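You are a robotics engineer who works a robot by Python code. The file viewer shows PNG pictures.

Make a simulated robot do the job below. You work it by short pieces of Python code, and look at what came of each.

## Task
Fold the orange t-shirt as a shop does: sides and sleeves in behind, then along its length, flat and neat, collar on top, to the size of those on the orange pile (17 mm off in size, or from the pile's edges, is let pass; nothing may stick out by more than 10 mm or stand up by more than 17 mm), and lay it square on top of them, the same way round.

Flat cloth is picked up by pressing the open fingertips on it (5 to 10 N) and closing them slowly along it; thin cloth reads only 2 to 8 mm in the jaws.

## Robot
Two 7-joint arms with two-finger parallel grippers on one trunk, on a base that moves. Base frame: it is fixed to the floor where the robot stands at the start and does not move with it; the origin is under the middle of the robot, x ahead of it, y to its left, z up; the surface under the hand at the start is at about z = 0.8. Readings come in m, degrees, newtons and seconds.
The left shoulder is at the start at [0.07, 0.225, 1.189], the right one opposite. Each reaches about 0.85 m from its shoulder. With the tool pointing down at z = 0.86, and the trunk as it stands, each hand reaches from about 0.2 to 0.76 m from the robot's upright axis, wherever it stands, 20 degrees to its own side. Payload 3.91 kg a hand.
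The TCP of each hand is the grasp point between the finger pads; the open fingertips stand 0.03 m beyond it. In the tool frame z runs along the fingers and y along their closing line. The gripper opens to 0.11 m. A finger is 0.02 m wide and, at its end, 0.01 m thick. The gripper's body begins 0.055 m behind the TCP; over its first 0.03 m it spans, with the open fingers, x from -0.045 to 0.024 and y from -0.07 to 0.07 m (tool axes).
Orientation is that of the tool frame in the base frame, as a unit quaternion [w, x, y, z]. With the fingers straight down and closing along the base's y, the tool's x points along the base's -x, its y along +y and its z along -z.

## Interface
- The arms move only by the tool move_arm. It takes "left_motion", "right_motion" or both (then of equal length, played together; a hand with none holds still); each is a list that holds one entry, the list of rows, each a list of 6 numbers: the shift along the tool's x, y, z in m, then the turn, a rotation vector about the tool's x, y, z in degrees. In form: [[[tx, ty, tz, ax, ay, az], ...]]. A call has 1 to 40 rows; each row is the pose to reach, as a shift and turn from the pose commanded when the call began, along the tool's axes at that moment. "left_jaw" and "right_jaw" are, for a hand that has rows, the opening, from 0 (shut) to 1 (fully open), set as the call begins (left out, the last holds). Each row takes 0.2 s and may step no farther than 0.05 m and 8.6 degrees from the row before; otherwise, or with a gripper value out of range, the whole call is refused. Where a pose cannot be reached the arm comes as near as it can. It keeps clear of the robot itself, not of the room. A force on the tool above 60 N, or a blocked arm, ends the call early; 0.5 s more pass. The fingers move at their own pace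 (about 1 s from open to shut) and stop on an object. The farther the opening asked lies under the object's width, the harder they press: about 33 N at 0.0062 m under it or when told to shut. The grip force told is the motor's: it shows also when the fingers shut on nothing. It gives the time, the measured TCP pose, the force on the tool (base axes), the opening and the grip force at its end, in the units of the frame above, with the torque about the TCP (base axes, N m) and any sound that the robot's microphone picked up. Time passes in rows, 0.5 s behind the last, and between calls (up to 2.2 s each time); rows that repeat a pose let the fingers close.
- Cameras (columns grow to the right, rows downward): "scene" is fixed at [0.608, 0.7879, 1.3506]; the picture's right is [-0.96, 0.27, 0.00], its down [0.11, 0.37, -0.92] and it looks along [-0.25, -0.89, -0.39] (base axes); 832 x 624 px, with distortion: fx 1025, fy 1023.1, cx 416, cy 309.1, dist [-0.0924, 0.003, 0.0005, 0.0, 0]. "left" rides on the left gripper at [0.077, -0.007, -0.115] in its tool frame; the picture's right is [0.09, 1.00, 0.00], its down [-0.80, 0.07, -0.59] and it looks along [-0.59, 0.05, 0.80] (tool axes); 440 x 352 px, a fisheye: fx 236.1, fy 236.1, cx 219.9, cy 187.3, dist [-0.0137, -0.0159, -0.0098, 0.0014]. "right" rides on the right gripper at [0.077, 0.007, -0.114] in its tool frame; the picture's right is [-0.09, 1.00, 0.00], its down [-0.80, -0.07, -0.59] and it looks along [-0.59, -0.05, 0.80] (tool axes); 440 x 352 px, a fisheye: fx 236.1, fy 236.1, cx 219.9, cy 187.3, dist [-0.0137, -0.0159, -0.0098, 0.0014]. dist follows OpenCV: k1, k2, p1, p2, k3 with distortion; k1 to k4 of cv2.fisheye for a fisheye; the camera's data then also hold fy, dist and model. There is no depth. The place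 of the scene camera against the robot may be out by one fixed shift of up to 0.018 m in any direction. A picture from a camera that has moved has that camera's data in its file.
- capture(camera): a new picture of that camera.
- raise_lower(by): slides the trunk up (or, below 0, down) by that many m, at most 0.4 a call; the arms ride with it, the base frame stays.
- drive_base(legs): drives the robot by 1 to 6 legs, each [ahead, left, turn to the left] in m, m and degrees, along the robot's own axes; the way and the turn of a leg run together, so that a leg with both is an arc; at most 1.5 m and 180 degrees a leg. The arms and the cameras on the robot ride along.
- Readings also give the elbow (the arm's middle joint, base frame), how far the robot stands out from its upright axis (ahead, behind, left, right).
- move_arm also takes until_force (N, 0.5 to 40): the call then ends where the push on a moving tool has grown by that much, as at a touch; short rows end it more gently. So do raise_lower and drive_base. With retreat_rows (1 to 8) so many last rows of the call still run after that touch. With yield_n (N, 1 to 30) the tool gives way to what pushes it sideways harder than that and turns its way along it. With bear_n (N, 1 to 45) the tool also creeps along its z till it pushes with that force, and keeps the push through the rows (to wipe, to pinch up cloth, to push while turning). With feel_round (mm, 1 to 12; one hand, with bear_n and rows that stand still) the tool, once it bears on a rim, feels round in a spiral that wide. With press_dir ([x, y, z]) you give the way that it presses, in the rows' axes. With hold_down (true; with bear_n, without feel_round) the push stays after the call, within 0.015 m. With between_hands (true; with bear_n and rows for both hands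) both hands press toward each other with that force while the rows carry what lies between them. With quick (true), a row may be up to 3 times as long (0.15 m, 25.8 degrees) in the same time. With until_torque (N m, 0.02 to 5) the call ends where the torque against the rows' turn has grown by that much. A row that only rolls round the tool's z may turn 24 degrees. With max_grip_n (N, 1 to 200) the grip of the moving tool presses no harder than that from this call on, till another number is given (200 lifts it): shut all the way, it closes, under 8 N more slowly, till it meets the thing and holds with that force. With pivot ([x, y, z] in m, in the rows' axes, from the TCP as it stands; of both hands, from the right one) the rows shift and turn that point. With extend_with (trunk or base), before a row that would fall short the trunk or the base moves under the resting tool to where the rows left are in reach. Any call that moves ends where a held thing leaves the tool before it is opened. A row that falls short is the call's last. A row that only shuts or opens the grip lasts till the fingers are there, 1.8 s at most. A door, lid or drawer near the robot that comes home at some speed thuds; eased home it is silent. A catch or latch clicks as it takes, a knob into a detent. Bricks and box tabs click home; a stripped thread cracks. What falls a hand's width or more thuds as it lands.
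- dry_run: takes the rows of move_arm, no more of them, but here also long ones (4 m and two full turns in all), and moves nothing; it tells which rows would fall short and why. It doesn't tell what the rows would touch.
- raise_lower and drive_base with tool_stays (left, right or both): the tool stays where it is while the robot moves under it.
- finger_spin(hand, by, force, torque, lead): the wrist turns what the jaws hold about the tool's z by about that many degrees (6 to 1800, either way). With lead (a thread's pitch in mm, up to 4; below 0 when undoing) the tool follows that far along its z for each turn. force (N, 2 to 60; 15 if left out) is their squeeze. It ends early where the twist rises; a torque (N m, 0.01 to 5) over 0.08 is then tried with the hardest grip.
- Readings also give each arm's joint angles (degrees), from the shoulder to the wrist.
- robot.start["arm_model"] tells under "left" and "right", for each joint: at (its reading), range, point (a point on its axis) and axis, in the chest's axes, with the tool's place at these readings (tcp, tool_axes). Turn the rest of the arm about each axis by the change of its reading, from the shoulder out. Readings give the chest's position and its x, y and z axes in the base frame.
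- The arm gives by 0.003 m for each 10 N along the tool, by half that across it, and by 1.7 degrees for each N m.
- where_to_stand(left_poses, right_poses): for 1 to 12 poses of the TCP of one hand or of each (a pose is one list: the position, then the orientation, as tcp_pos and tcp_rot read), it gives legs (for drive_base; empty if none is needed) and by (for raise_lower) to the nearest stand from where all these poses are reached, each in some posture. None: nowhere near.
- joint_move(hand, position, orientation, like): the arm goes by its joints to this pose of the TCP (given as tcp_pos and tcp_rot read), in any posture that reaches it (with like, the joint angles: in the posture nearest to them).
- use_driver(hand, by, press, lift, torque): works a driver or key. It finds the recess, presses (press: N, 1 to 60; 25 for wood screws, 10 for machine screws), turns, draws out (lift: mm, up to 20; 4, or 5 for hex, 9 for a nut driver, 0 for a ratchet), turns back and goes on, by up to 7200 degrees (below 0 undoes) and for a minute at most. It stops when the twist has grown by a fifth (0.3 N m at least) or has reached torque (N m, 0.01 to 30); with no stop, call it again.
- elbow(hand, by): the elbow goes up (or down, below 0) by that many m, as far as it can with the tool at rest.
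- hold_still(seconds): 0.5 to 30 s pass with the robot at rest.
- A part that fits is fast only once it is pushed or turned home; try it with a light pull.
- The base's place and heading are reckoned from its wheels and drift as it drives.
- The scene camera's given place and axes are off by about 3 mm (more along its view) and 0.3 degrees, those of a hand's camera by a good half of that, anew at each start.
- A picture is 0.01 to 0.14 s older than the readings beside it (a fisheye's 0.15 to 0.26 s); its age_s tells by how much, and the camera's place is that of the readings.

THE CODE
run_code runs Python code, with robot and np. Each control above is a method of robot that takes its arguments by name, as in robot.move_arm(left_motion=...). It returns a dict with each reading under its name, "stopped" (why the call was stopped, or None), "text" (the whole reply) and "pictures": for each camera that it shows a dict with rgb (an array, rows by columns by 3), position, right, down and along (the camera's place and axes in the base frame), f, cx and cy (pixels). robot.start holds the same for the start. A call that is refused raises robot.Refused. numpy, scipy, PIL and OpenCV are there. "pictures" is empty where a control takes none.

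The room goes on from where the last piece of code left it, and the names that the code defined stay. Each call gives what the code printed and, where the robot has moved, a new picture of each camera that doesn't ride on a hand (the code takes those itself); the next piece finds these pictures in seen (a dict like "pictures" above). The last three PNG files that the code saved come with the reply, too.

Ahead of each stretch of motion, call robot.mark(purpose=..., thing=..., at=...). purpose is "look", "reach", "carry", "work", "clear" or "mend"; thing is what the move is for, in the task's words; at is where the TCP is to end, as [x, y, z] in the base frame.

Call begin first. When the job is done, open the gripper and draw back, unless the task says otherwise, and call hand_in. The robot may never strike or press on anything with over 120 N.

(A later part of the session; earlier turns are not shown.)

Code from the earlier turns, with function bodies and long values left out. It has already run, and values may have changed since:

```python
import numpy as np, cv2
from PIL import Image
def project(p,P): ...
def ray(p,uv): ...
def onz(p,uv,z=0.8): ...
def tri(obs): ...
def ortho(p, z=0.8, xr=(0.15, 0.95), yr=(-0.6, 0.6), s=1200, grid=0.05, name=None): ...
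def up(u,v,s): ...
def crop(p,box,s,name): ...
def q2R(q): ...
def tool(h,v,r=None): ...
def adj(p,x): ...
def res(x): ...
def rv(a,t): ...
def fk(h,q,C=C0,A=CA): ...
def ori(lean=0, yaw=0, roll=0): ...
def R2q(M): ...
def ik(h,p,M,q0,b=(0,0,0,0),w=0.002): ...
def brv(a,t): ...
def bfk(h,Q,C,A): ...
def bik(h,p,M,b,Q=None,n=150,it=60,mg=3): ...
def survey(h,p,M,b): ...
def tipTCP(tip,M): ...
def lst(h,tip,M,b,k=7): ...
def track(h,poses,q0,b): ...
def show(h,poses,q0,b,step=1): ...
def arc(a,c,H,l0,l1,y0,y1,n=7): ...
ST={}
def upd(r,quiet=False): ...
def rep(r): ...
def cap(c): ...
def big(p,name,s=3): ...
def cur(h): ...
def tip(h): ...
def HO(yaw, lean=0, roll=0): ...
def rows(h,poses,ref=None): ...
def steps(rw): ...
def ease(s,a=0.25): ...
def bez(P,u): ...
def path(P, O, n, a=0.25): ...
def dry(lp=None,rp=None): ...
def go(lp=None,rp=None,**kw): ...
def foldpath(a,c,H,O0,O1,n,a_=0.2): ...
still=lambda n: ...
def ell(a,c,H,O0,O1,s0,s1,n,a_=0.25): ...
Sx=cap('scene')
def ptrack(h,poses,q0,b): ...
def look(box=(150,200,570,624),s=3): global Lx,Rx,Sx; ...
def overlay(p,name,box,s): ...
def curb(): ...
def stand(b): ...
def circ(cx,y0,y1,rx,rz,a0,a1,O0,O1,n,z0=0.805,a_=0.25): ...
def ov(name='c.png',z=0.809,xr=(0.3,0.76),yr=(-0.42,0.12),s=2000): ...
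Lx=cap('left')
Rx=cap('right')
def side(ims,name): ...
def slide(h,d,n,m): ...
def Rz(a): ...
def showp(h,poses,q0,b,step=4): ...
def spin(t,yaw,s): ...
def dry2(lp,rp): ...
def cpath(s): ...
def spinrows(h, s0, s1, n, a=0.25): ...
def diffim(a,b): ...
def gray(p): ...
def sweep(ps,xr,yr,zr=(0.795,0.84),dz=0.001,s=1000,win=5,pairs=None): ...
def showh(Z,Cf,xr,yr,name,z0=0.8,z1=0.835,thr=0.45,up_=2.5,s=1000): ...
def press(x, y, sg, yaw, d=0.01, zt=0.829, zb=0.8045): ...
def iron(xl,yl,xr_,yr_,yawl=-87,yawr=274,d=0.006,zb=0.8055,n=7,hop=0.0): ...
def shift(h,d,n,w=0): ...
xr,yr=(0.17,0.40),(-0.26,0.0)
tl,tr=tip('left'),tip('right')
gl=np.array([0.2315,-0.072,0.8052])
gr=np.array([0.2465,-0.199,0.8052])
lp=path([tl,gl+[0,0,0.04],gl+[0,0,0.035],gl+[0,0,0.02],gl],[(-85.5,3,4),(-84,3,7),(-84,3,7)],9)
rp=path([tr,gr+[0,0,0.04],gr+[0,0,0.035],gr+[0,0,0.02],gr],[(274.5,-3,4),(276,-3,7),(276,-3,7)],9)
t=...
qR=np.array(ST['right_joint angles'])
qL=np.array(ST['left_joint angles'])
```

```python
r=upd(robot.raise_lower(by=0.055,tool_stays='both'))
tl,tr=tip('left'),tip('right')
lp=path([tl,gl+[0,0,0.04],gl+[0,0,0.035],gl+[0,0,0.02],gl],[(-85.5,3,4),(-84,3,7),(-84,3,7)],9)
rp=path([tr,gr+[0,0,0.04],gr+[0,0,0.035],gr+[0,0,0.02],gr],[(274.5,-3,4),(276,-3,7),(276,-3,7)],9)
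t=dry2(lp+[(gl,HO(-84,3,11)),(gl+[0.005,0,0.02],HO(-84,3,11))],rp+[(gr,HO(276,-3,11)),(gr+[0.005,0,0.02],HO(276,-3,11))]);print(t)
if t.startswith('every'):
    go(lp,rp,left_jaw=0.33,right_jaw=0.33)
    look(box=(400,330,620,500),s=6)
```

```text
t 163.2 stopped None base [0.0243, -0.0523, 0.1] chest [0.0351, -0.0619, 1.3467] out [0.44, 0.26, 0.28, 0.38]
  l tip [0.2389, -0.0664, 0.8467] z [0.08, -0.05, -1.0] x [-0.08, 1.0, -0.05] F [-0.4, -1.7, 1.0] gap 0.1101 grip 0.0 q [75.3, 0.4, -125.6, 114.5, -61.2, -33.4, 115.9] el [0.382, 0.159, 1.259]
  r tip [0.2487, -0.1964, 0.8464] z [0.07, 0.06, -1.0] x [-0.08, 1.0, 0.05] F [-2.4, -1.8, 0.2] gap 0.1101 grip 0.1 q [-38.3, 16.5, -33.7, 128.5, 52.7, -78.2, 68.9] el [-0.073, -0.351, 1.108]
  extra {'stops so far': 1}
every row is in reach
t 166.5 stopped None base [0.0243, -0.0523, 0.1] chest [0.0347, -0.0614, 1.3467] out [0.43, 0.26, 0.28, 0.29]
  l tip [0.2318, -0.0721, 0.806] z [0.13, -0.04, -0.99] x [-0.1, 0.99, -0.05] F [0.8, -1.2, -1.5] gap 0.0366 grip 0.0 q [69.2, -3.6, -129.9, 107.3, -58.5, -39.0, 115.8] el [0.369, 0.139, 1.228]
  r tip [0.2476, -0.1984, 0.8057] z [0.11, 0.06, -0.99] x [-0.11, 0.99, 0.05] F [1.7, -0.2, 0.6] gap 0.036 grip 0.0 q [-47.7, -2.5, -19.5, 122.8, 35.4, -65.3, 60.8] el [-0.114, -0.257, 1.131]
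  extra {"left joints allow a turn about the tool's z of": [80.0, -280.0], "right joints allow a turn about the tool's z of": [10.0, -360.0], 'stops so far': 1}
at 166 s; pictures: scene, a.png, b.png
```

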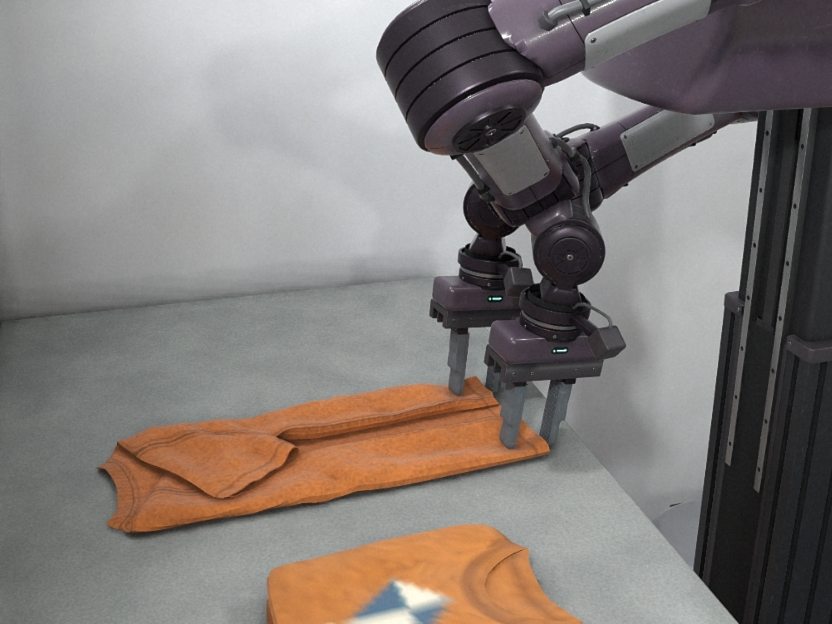

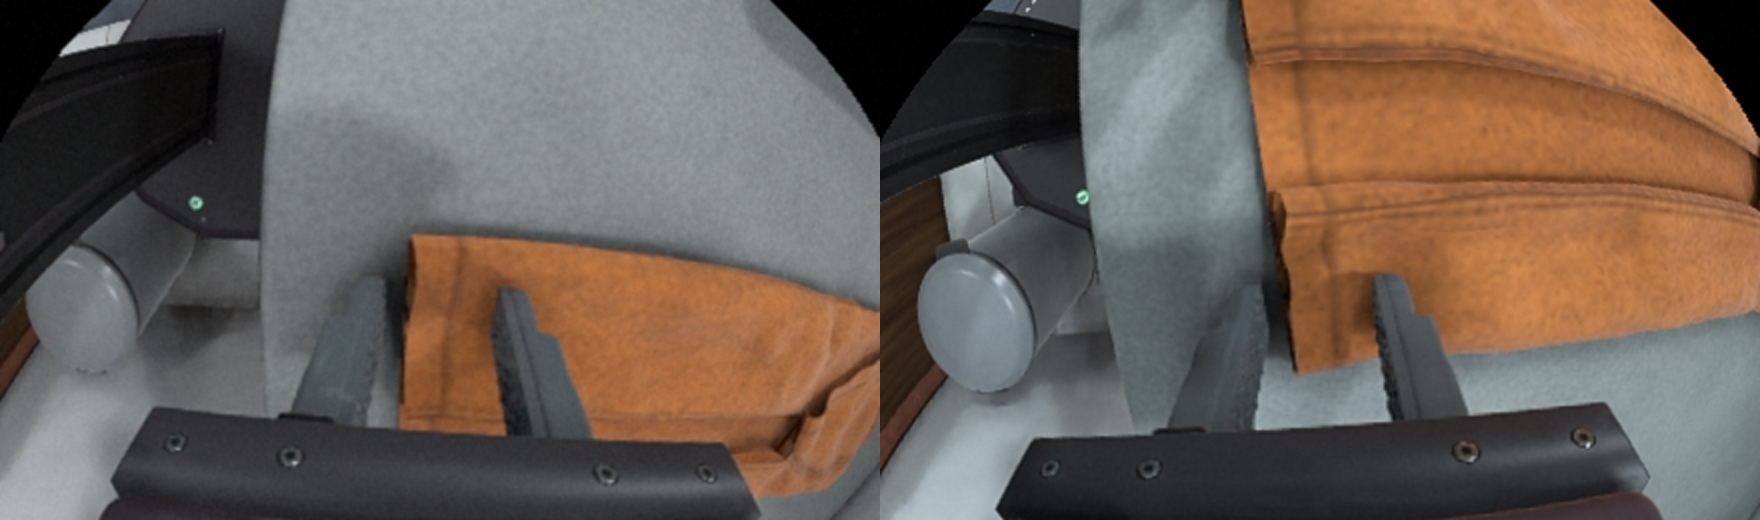

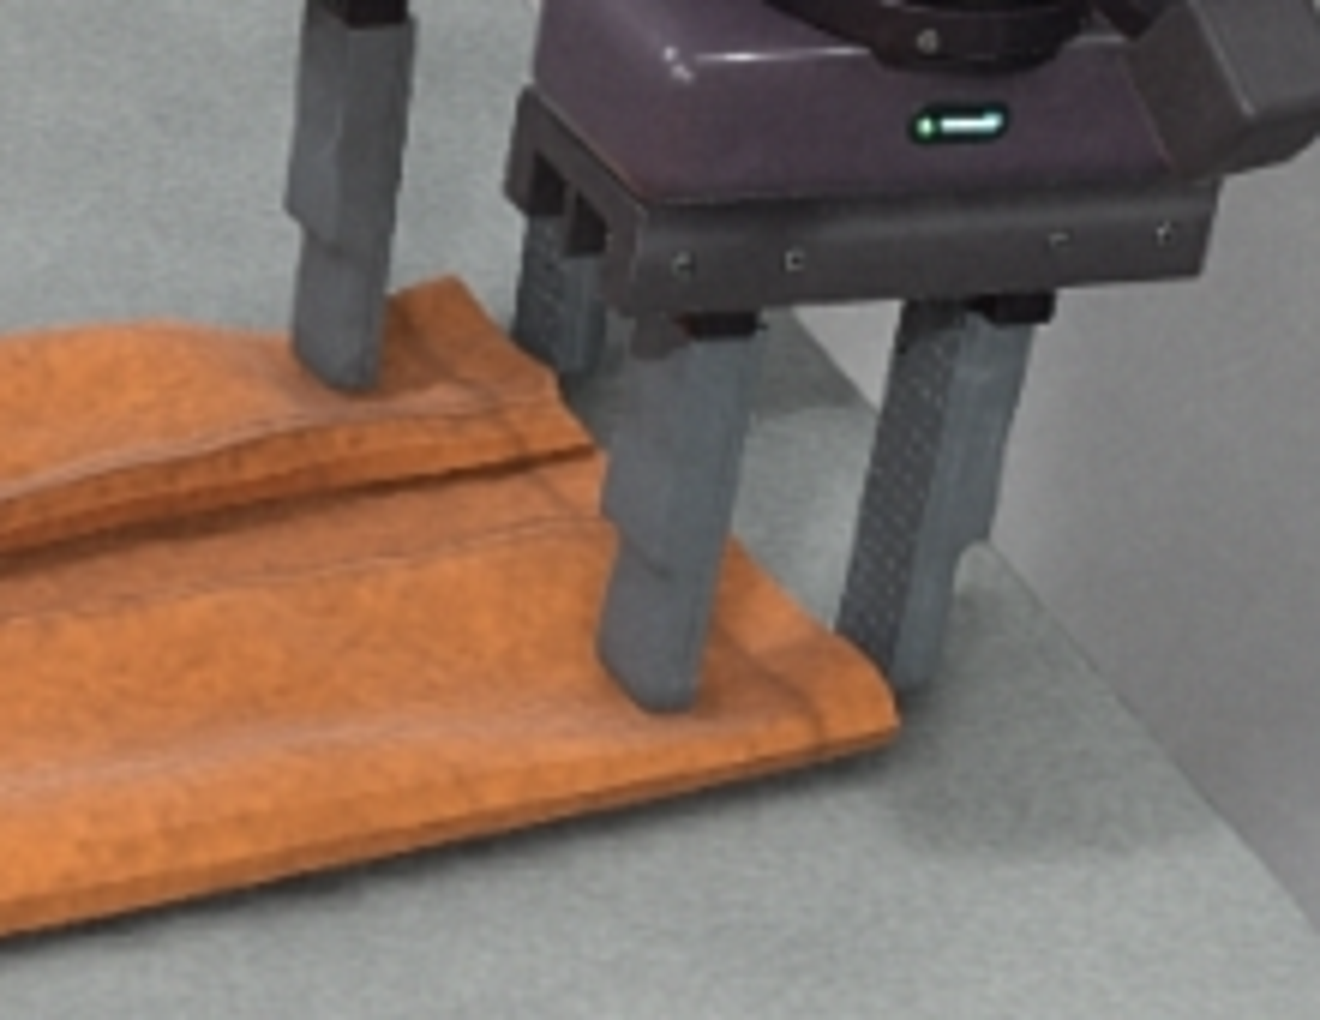

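```python
robot.mark(purpose='work',thing='orange t-shirt (pinch the hem corners)',at=[0.23,-0.071,0.833])
r=upd(robot.move_arm(left_motion=still(3),right_motion=still(3),bear_n=7))
def rollrows(h,d,dr,n,w=1):
    t=tip(h);M=cur(h)[1];out=[]
    for i in range(n):
        u=float(np.clip((i+1-w)/(n-w-1),0,1))
        out.append((t+np.array(d)*u,M@rv([1,0,0],np.radians(-dr*u))))
    return out
lp=rollrows('left',(0.005,0.0005,0),4,11);rp=rollrows('right',(0.005,0.0005,0),4,11)
print(lp[-1][1][:,2].round(3),rp[-1][1][:,2].round(3))
assert lp[-1][1][0,2]>0.17
go(lp,rp,left_jaw=0.0,right_jaw=0.0,bear_n=7,max_grip_n=7.5)
look(box=(400,330,620,500),s=6)
```

```text
t 167.3 stopped None base [0.0243, -0.0523, 0.1] chest [0.0337, -0.0611, 1.3471] out [0.43, 0.26, 0.28, 0.29]
  l tip [0.2321, -0.0721, 0.8038] z [0.12, -0.04, -0.99] x [-0.1, 0.99, -0.05] F [0.0, -1.0, 8.3] gap 0.0363 grip 0.1 q [69.0, -3.4, -130.1, 106.7, -57.9, -38.7, 114.9] el [0.369, 0.14, 1.228]
  r tip [0.2473, -0.1982, 0.8038] z [0.11, 0.06, -0.99] x [-0.11, 0.99, 0.05] F [1.3, -1.5, 9.9] gap 0.0358 grip 0.0 q [-47.4, -2.8, -19.2, 122.2, 35.3, -65.3, 60.7] el [-0.113, -0.256, 1.13]
  extra {'left_mean force': [-0.02, -1.36, 4.4], 'right_mean force': [1.38, -0.77, 4.5], "left joints allow a turn about the tool's z of": [80.0, -280.0], "right joints allow a turn about the tool's z of": [10.0, -360.0], 'stops so far': 1}
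[ 0.193 -0.03  -0.981] [ 0.179  0.069 -0.982]
t 171.9 stopped None base [0.0243, -0.0523, 0.1] chest [0.0329, -0.0611, 1.3468] out [0.42, 0.26, 0.28, 0.3]
  l tip [0.2364, -0.072, 0.8034] z [0.2, -0.03, -0.98] x [-0.1, 0.99, -0.05] F [-1.4, -2.3, 7.4] gap 0.005 grip 6.0 q [67.7, -5.3, -130.7, 106.2, -61.0, -43.4, 118.6] el [0.365, 0.13, 1.222]
  r tip [0.2523, -0.1974, 0.8035] z [0.18, 0.07, -0.98] x [-0.11, 0.99, 0.06] F [-2.0, -0.3, 6.6] gap 0.0061 grip 7.8 q [-51.2, -7.6, -15.5, 122.9, 26.8, -59.1, 61.6] el [-0.125, -0.232, 1.145]
  extra {"left joints allow a turn about the tool's z of": [60.0, -280.0], "right joints allow a turn about the tool's z of": [0.0, -360.0], 'stops so far': 1}
at 172 s; pictures: scene, a.png, b.png
```

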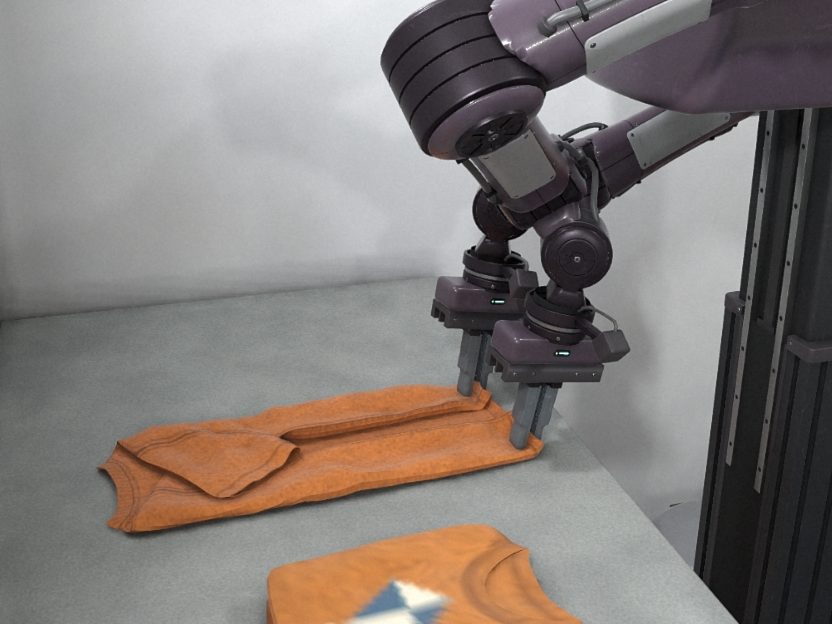

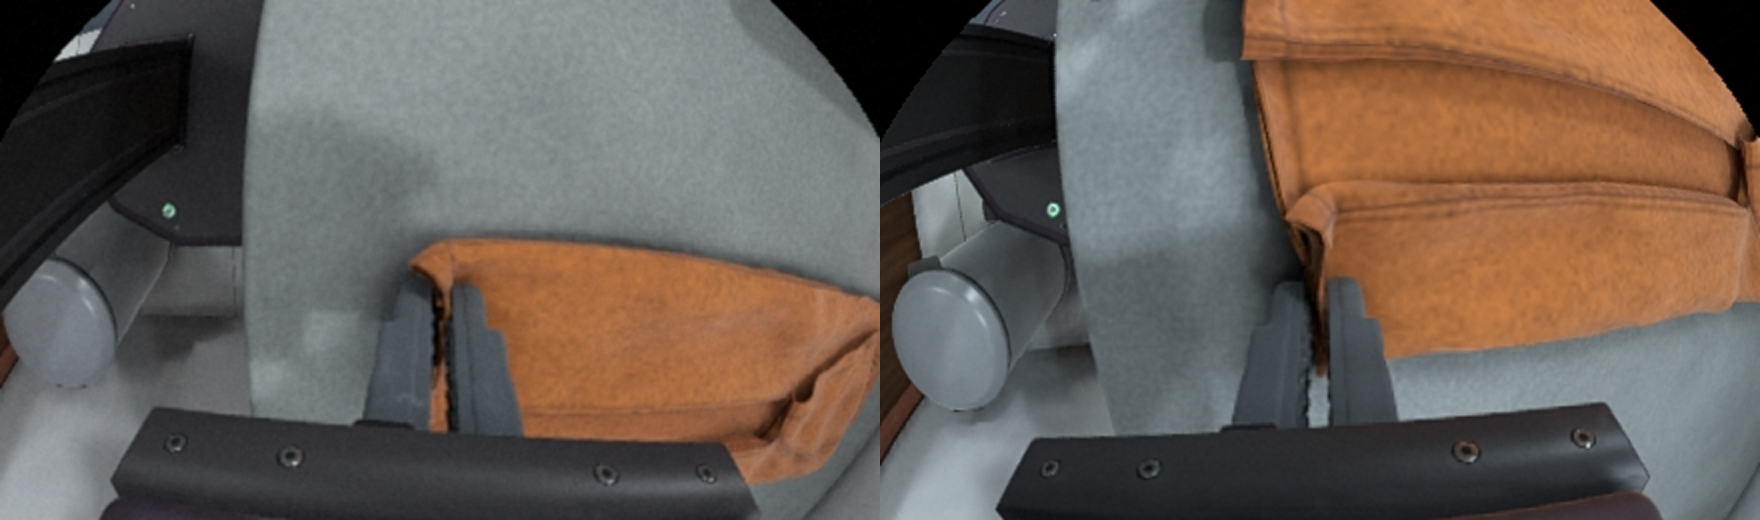

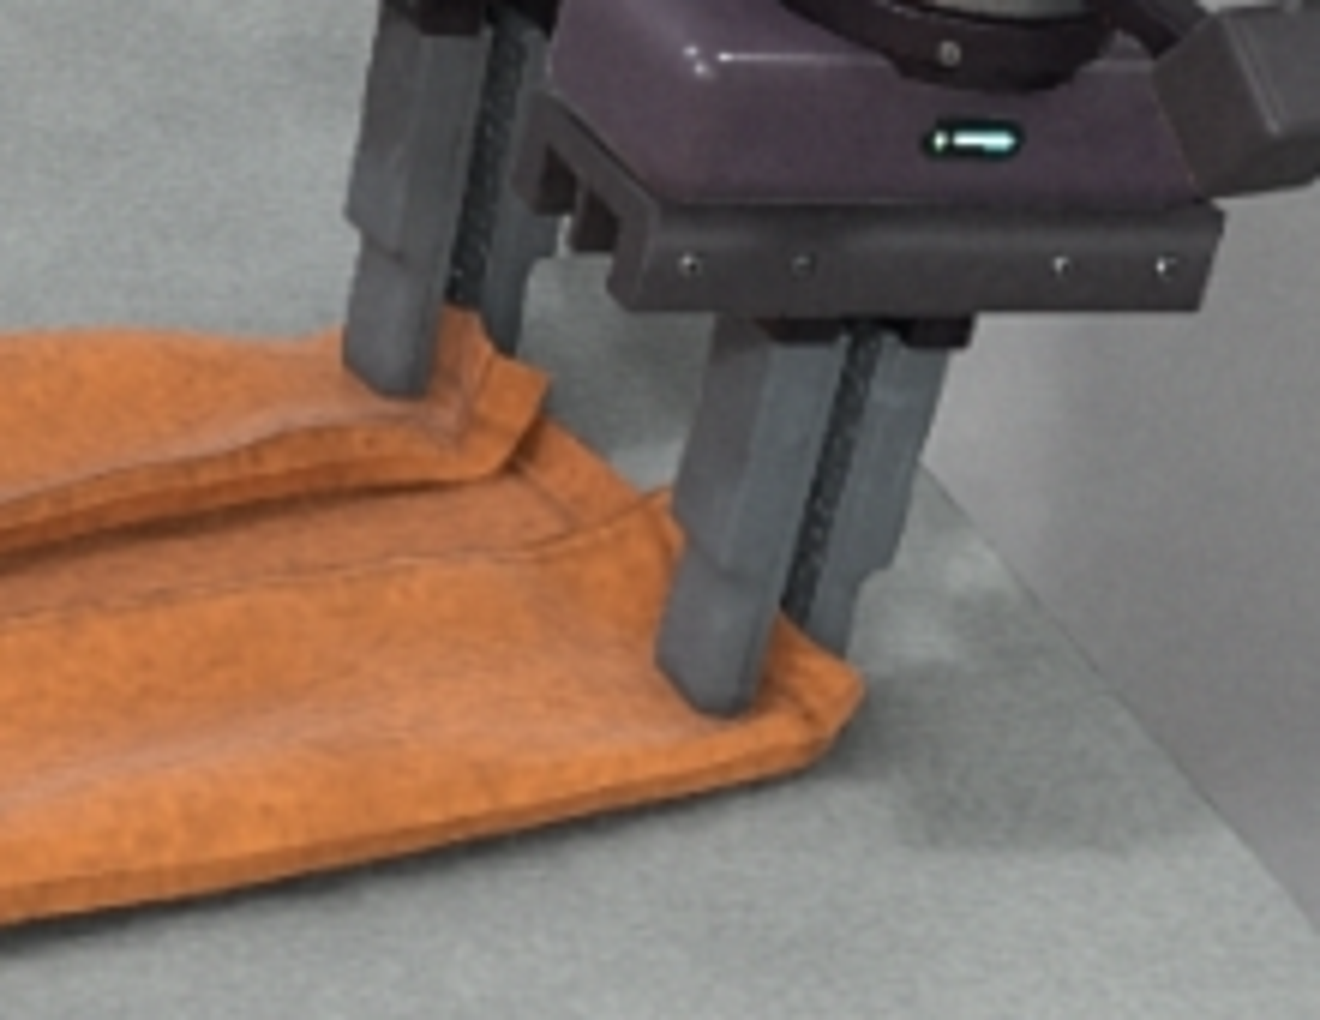

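```python
look(box=(400,330,620,500),s=6)
a_=cv2.resize(Lx['rgb'][95:225,165:285],None,fx=7,fy=7,interpolation=cv2.INTER_CUBIC);b_=cv2.resize(Rx['rgb'][75:205,160:280],None,fx=7,fy=7,interpolation=cv2.INTER_CUBIC)
g=lambda a:np.clip((a/255.)**0.7*270,0,255).astype(np.uint8)
Image.fromarray(np.hstack([g(a_),g(b_)])).save('a.png')
print(tip('left'),tip('right'),ST['left_finger_gap'],ST['right_finger_gap'])
```

```text
[ 0.23642976 -0.07198544  0.80340839] [ 0.25226608 -0.19737079  0.80348652] 0.005 0.0061
at 172 s; pictures: b.png, a.png
```

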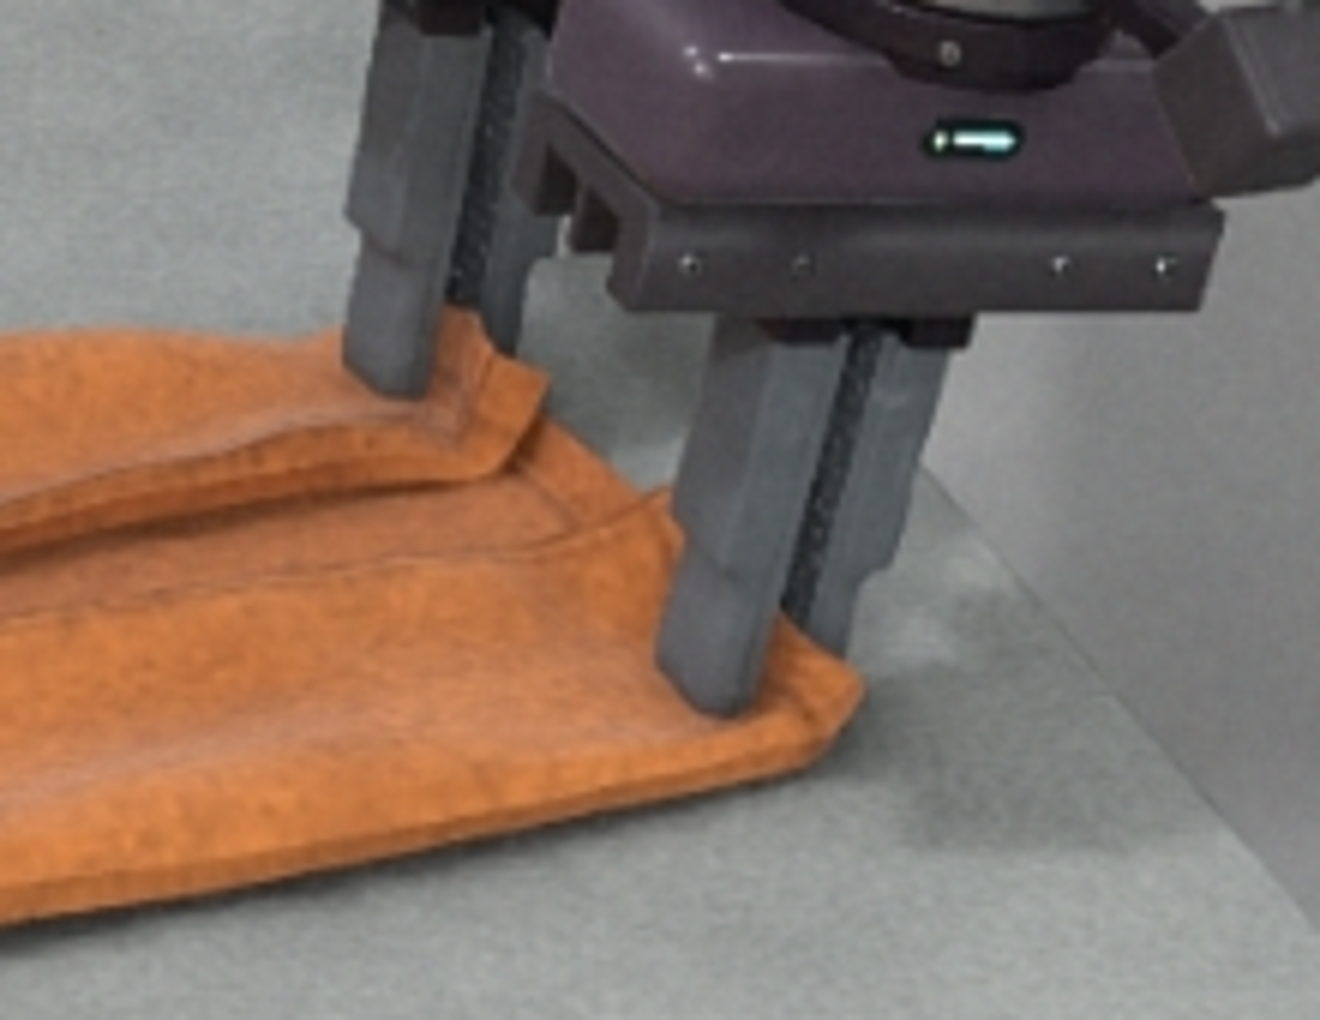

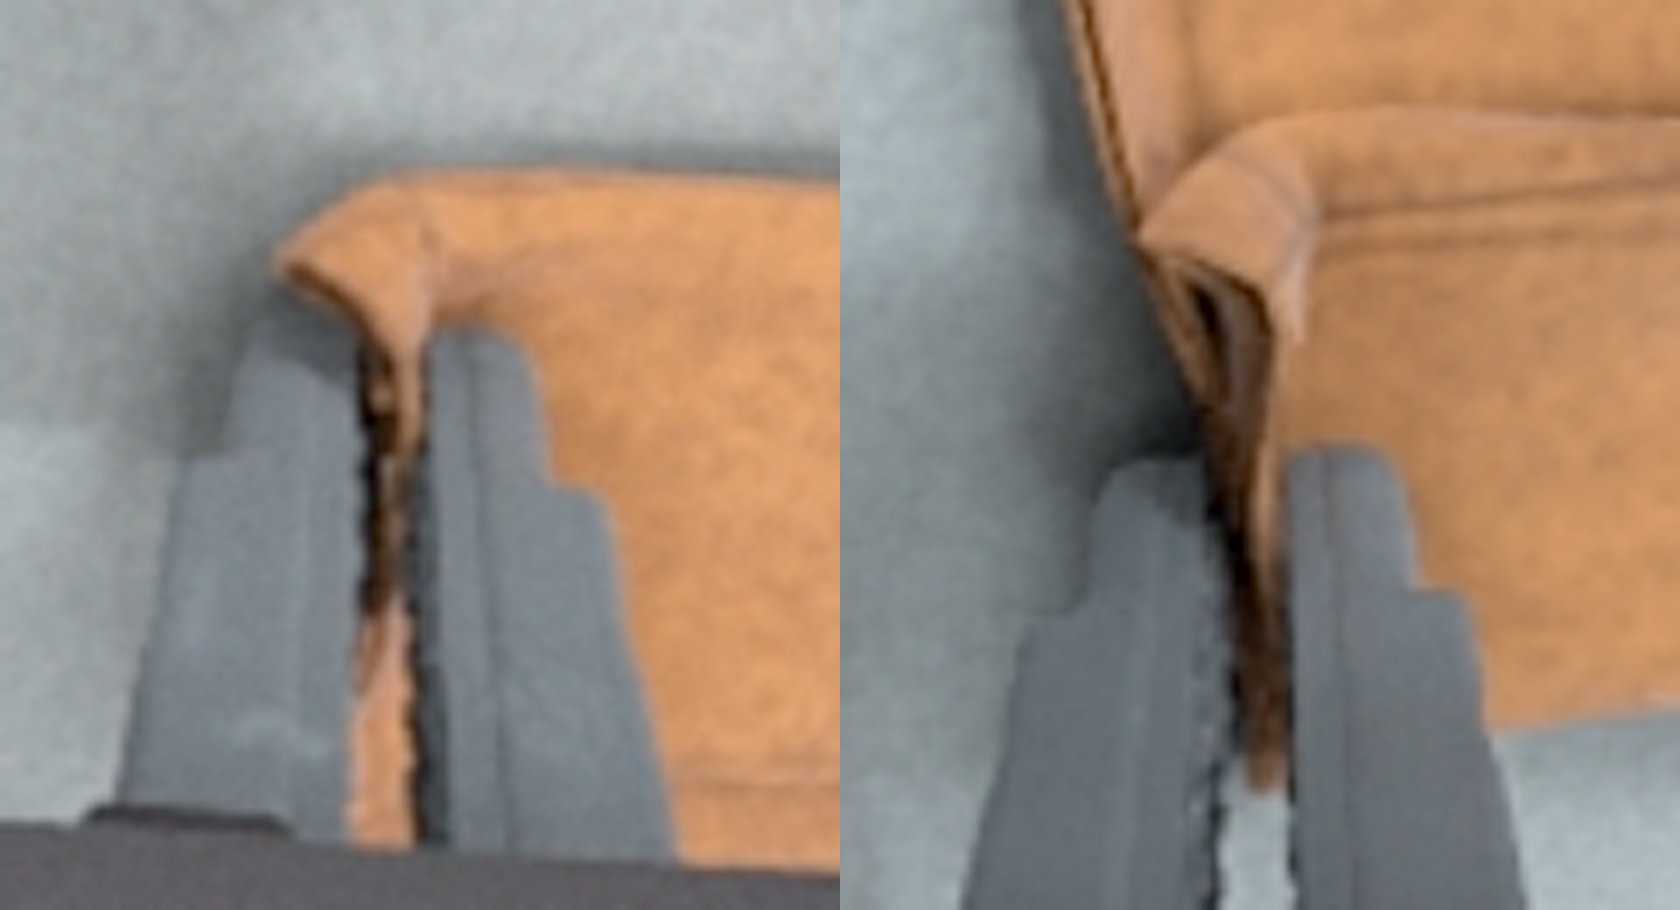

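```python
robot.mark(purpose='work',thing='orange t-shirt (fold along its length, hem to collar)',at=[0.615,-0.041,0.858])
tl,tr=tip('left'),tip('right')
lp=path([tl,tl+[0,0,0.06],(0.275,-0.068,0.935),(0.358,-0.060,0.962)],[(-84,3,11),(-84,3,8),(-85,3,12),(-85.5,3,14)],14)
rp=path([tr,tr+[0,0,0.06],(0.289,-0.194,0.935),(0.370,-0.186,0.962)],[(276,-3,11),(276,-3,8),(275,-3,12),(274.5,-3,14)],14)
t=dry2(lp,rp);print(t)
showp('right',rp,np.array(ST['right_joint angles']),curb(),3)
if t.startswith('every'):
    go(lp[:1]*1+lp,rp[:1]*1+rp,left_jaw=0.0,right_jaw=0.0,max_grip_n=25)
    look(box=(80,150,620,560),s=2.5)
```

```text
every row is in reach
   r [0.252, -0.197, 0.806] [-50, -7, -15, 122, 26, -60, 61] [-0.12, -0.24, 1.14] 0.0
   r [0.257, -0.197, 0.843] [-46, 0, -23, 128, 42, -67, 58] [-0.11, -0.28, 1.13] 0.0
   r [0.281, -0.195, 0.895] [-27, 26, -43, 134, 66, -82, 67] [-0.02, -0.4, 1.1] 0.0
   r [0.324, -0.191, 0.939] [-11, 34, -49, 136, 62, -94, 81] [0.06, -0.44, 1.09] 0.0
   r [0.367, -0.186, 0.961] [-4, 31, -46, 133, 59, -100, 81] [0.09, -0.43, 1.08] 0.0
   r [0.37, -0.186, 0.962] [-3, 31, -46, 133, 59, -100, 81] [0.09, -0.42, 1.08] 0.0
t 176.5 stopped None base [0.0243, -0.0523, 0.1] chest [0.036, -0.0614, 1.3496] out [0.45, 0.26, 0.31, 0.36]
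  l tip [0.3592, -0.0602, 0.9597] z [0.24, -0.03, -0.97] x [-0.08, 1.0, -0.05] F [0.1, -0.6, 0.1] gap 0.0035 grip 32.8 q [96.1, 6.2, -116.3, 120.8, -68.3, -21.6, 117.4] el [0.394, 0.188, 1.372]
  r tip [0.3706, -0.186, 0.9598] z [0.23, 0.07, -0.97] x [-0.08, 1.0, 0.05] F [-0.1, 2.0, 0.2] gap 0.004 grip 26.4 q [-22.8, 14.0, -22.1, 136.3, 5.3, -95.8, 106.8] el [-0.002, -0.342, 1.072]
  extra {"left joints allow a turn about the tool's z of": [220.0, -60.0], "right joints allow a turn about the tool's z of": [80.0, -100.0], 'stops so far': 1}
Traceback (most recent call last):
  File "code83", line 10, in <module>
    look(box=(80,150,620,560),s=2.5)
    ~~~~^^^^^^^^^^^^^^^^^^^^^^^^^^^^
  File "code20", line 10, in look
    crop(Sx,box,s,'b.png')
    ~~~~^^^^^^^^^^^^^^^^^^
  File "code3", line 22, in crop
    Image.fromarray(p['rgb']).crop(box).resize(((box[2]-box[0])*s,(box[3]-box[1])*s),Image.BICUBIC).save(name)
    ~~~~~~~~~~~~~~~~~~~~~~~~~~~~~~~~~~~~~~~~~~^^^^^^^^^^^^^^^^^^^^^^^^^^^^^^^^^^^^^^^^^^^^^^^^^^^^^
TypeError: 'float' object cannot be interpreted as an integer
at 177 s; pictures: scene, a.png
```

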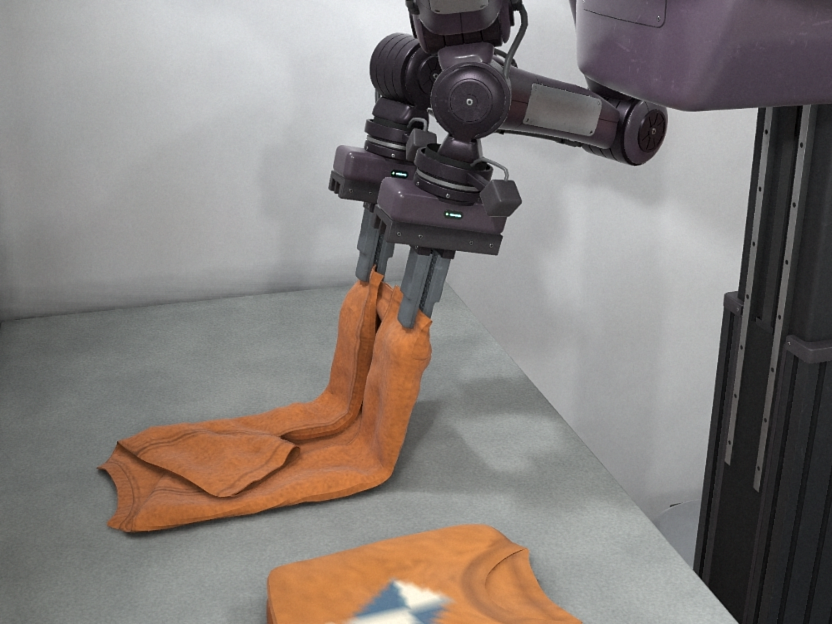

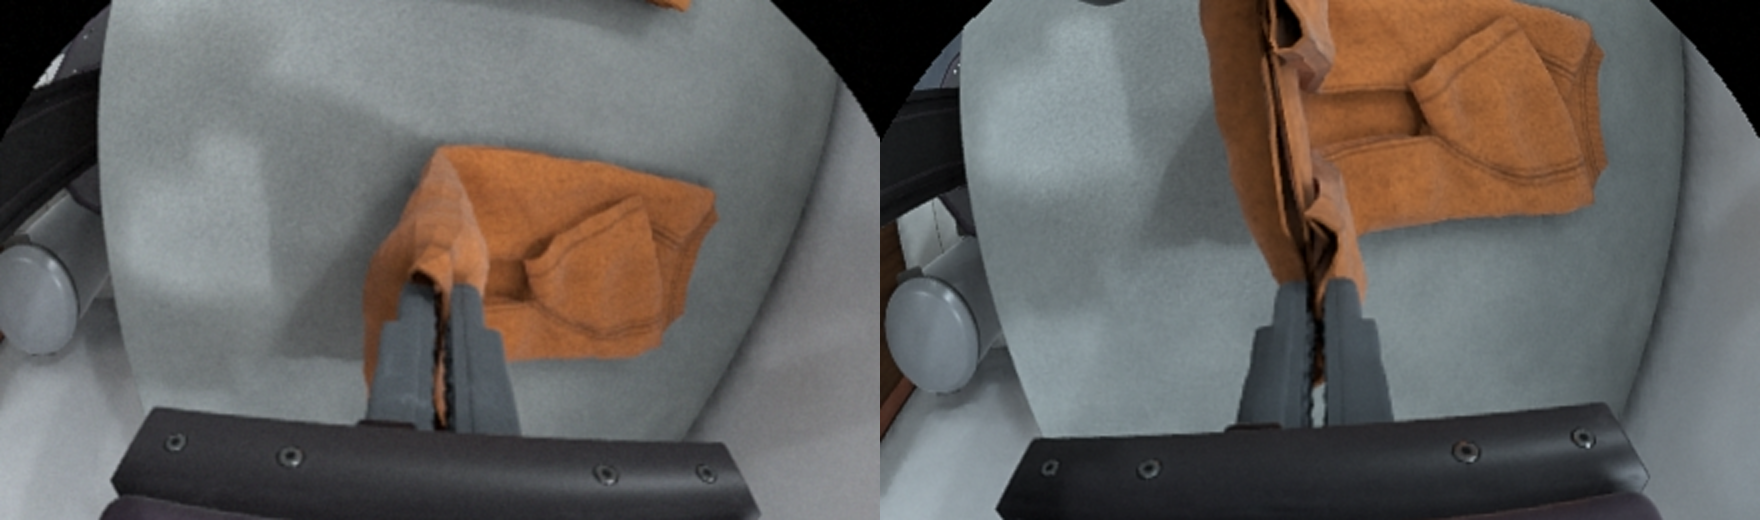

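```python
crop(Sx,(80,220,520,560),3,'c.png')
tl,tr=tip('left'),tip('right')
lp=path([tl,(0.375,-0.059,0.995),(0.425,-0.055,1.003),(0.462,-0.052,0.970)],[(-85.5,3,14),(-86,3,16),(-86,3,14)],9)
rp=path([tr,(0.386,-0.185,0.995),(0.435,-0.181,1.003),(0.471,-0.178,0.970)],[(274.5,-3,14),(274,-3,16),(274,-3,14)],9)
t=dry2(lp,rp);print(t)
if t.startswith('every'):
    go(lp,rp)
    r=upd(robot.drive_base(legs=[[0.074,0,0]]))
    look(box=(60,180,520,560),s=3)
```

```text
every row is in reach
t 178.8 stopped None base [0.0243, -0.0522, 0.1] chest [0.0371, -0.0612, 1.3485] out [0.48, 0.26, 0.33, 0.31]
  l tip [0.4617, -0.0527, 0.9704] z [0.25, -0.04, -0.97] x [-0.07, 1.0, -0.05] F [-0.2, 1.0, 2.2] gap 0.0035 grip 32.7 q [98.7, 13.0, -116.3, 108.4, -62.8, -14.6, 97.5] el [0.389, 0.223, 1.384]
  r tip [0.4705, -0.1777, 0.9703] z [0.25, 0.07, -0.97] x [-0.07, 1.0, 0.05] F [0.6, -0.7, -2.5] gap 0.004 grip 26.2 q [-4.1, 4.4, -19.1, 121.3, 5.8, -100.8, 100.6] el [0.091, -0.294, 1.048]
  extra {"left joints allow a turn about the tool's z of": [290.0, -80.0], "right joints allow a turn about the tool's z of": [110.0, -90.0], 'stops so far': 1}
t 180.5 stopped None base [0.0952, -0.0505, 0.2] chest [0.1025, -0.0515, 1.3478] out [0.48, 0.26, 0.33, 0.3]
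  l tip [0.5345, -0.0506, 0.9691] z [0.25, -0.04, -0.97] x [-0.07, 1.0, -0.05] F [-0.8, -0.5, 1.7] gap 0.0035 grip 33.0 q [98.3, 11.7, -116.2, 106.0, -62.8, -13.5, 96.7] el [0.4619, 0.217, 1.382]
  r tip [0.5441, -0.1754, 0.97] z [0.24, 0.06, -0.97] x [-0.07, 1.0, 0.04] F [0.6, -1.6, -2.7] gap 0.004 grip 26.5 q [-3.4, 3.6, -17.8, 119.9, 5.7, -100.9, 99.3] el [0.168, -0.289, 1.048]
  extra {'stops so far': 1}
at 181 s; pictures: scene, c.png, a.png, b.png
```

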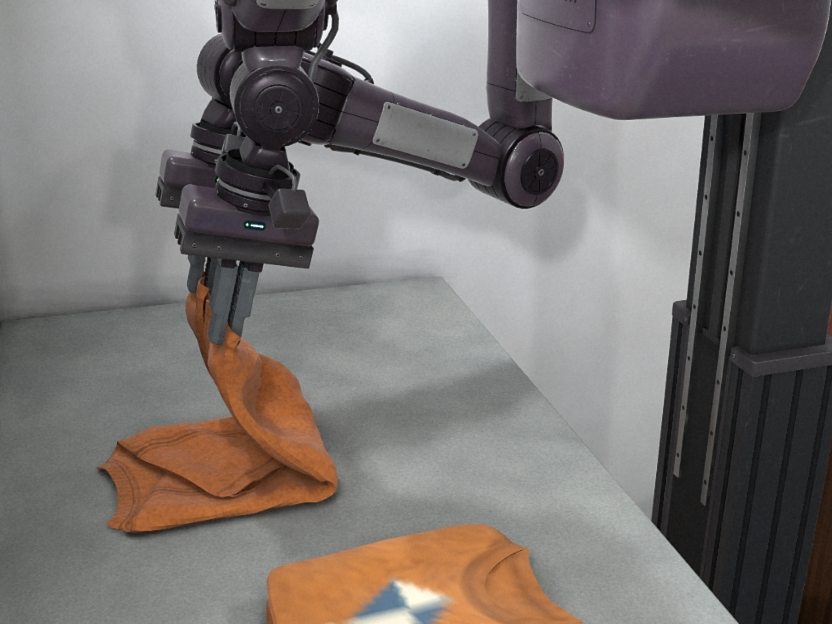

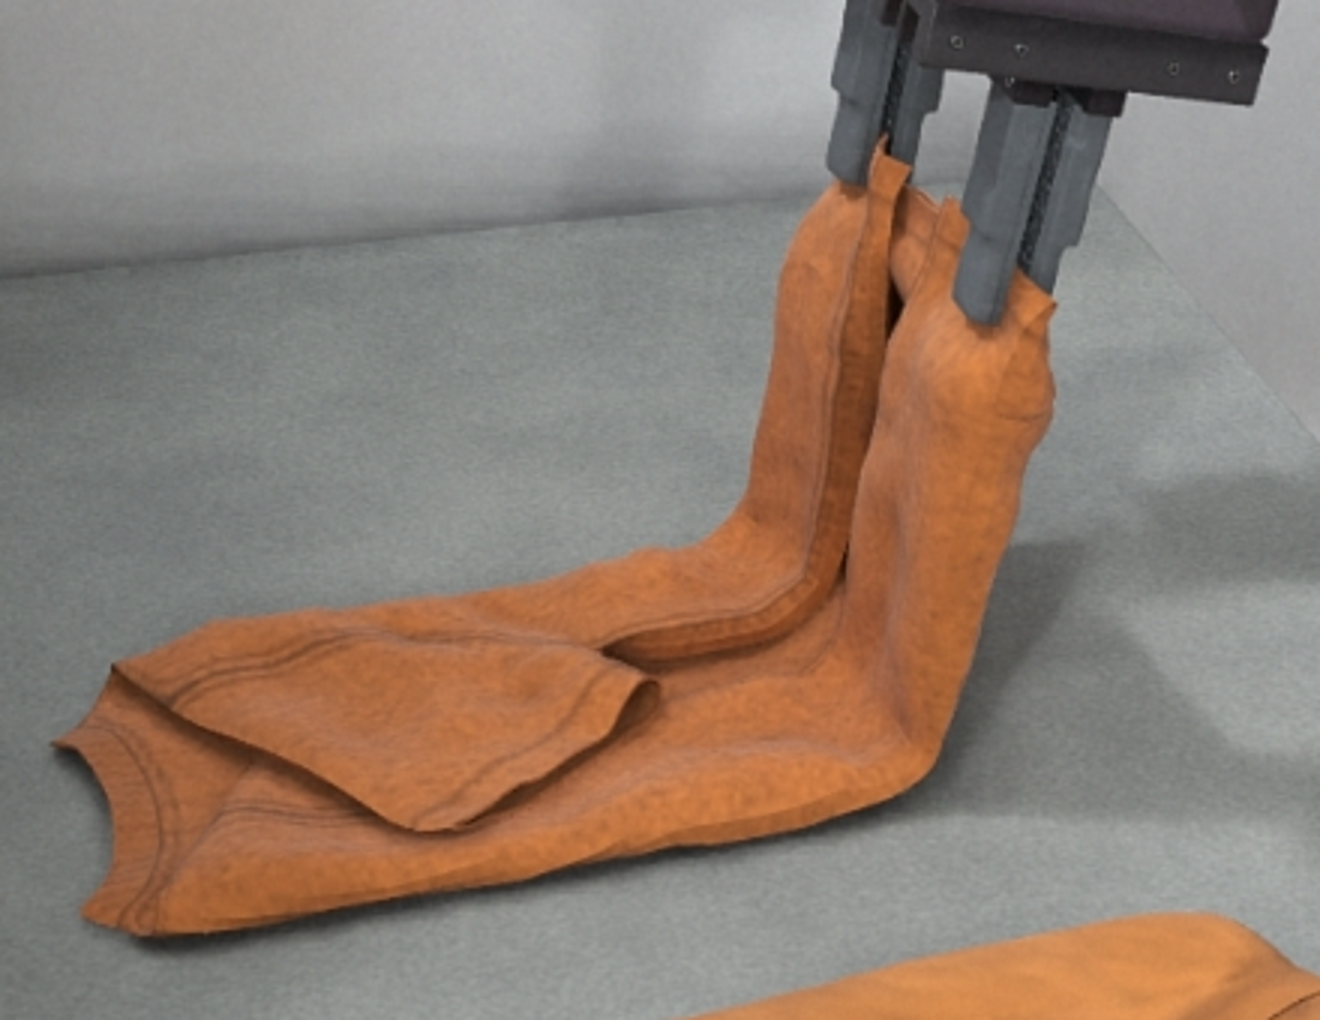

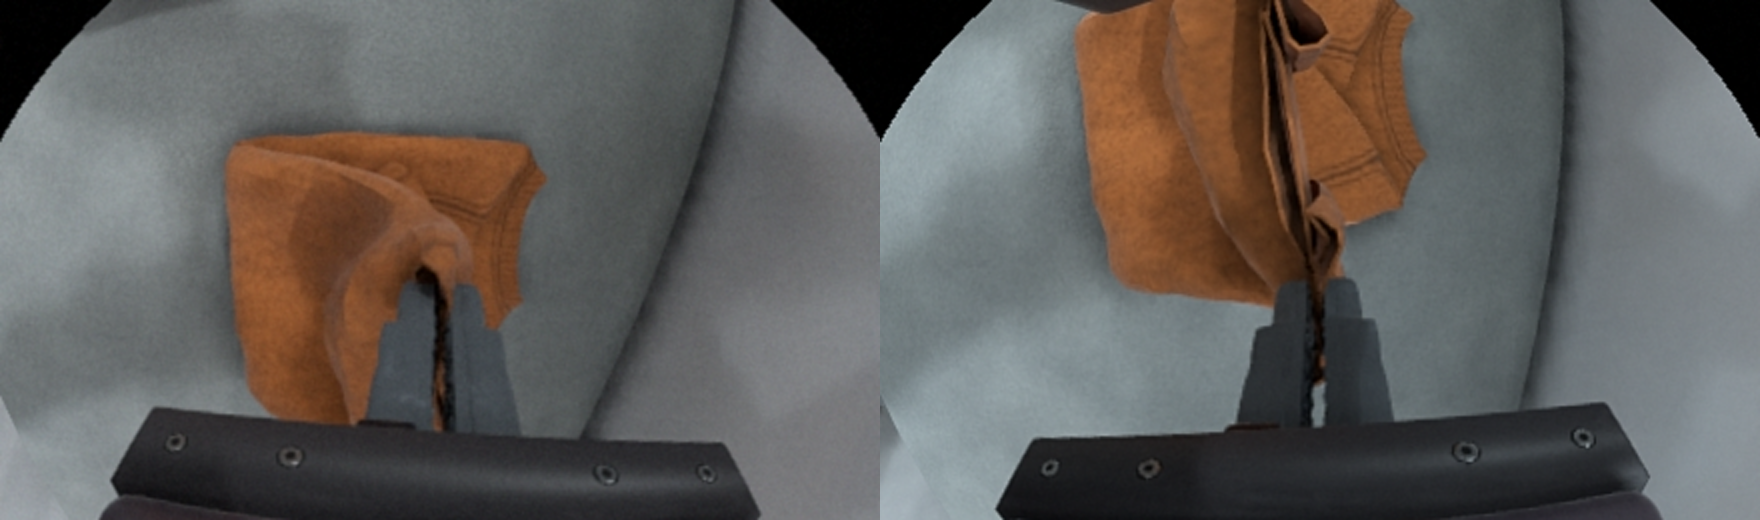

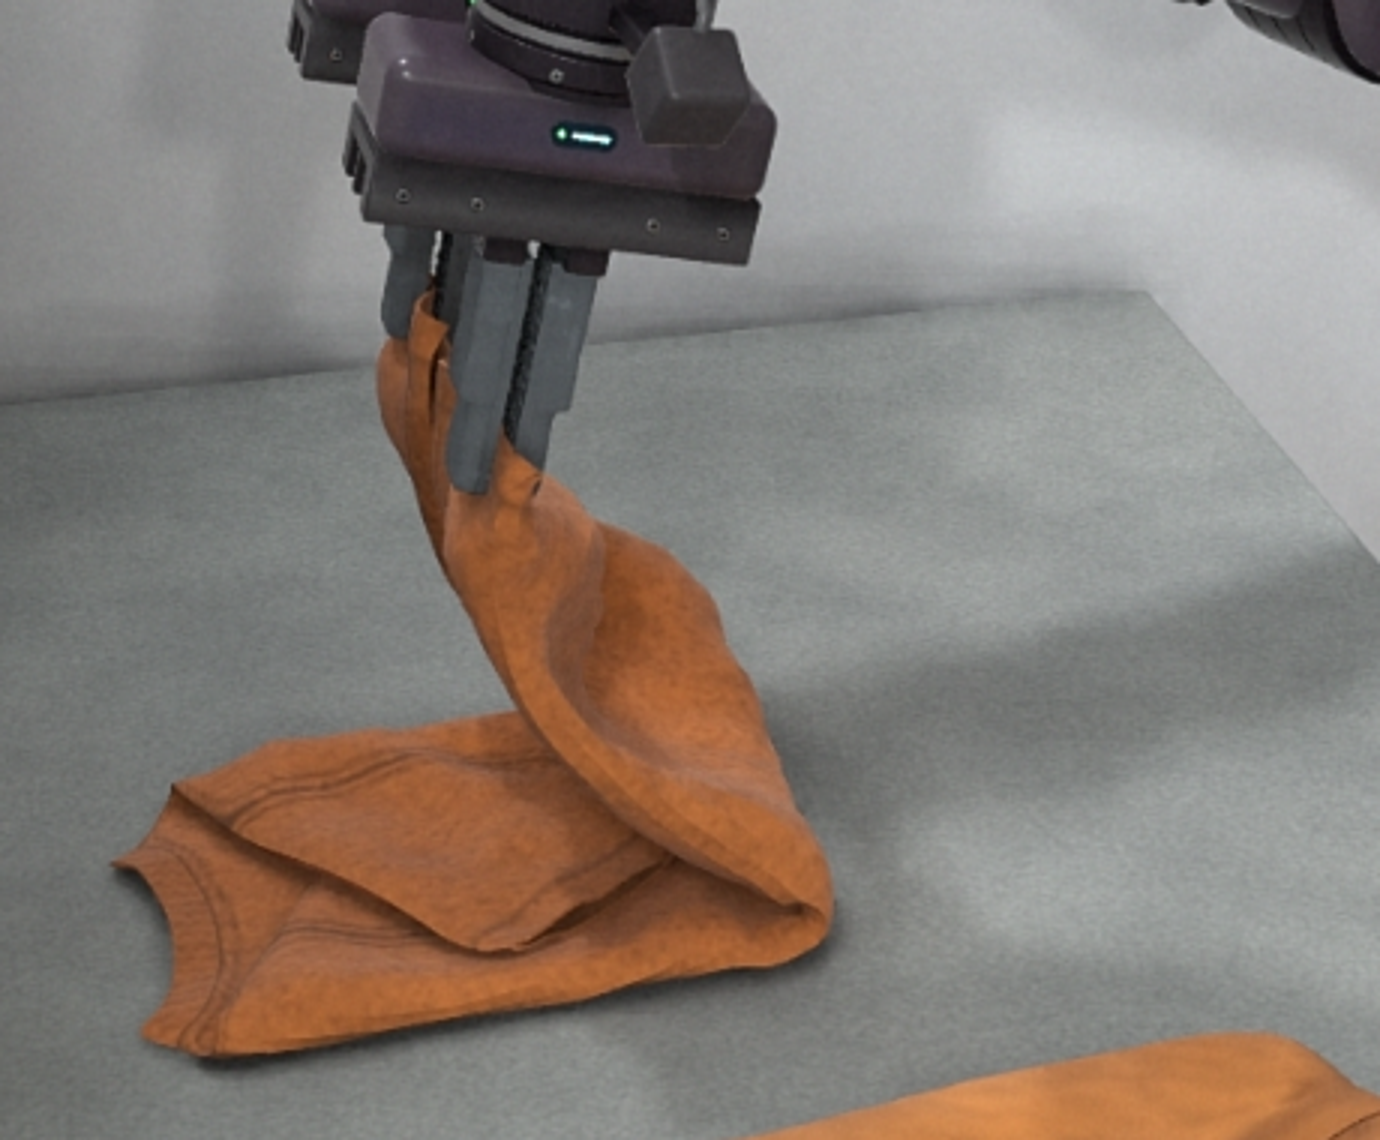

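```python
xr,yr=(0.38,0.86),(-0.26,0.04)
side([ortho(Lx,z=0.812,xr=xr,yr=yr,s=2000,grid=0.02),ortho(Rx,z=0.812,xr=xr,yr=yr,s=2000,grid=0.02),ortho(Sx,z=0.812,xr=xr,yr=yr,s=2000,grid=0.02)],'a.png')
print('wall foot',onz(Rx,(341,60),0.8).round(3),onz(Rx,(325,190),0.8).round(3),onz(Lx,(345,90),0.8).round(3))
print('collar tips R',onz(Rx,((1412-880)/2,17/2),0.805).round(3),onz(Rx,((1426-880)/2,156/2),0.805).round(3),' L',onz(Lx,(546/2,179/2),0.805).round(3),onz(Lx,(522/2,302/2),0.805).round(3))
```

```text
wall foot [[ 0.796 -0.106  0.8  ]] [[ 0.803 -0.366  0.8  ]] [[ 0.795 -0.013  0.8  ]]
collar tips R [[ 0.654 -0.041  0.805]] [[ 0.664 -0.145  0.805]]  L [[ 0.652 -0.04   0.805]] [[ 0.661 -0.145  0.805]]
at 181 s; pictures: a.png
```

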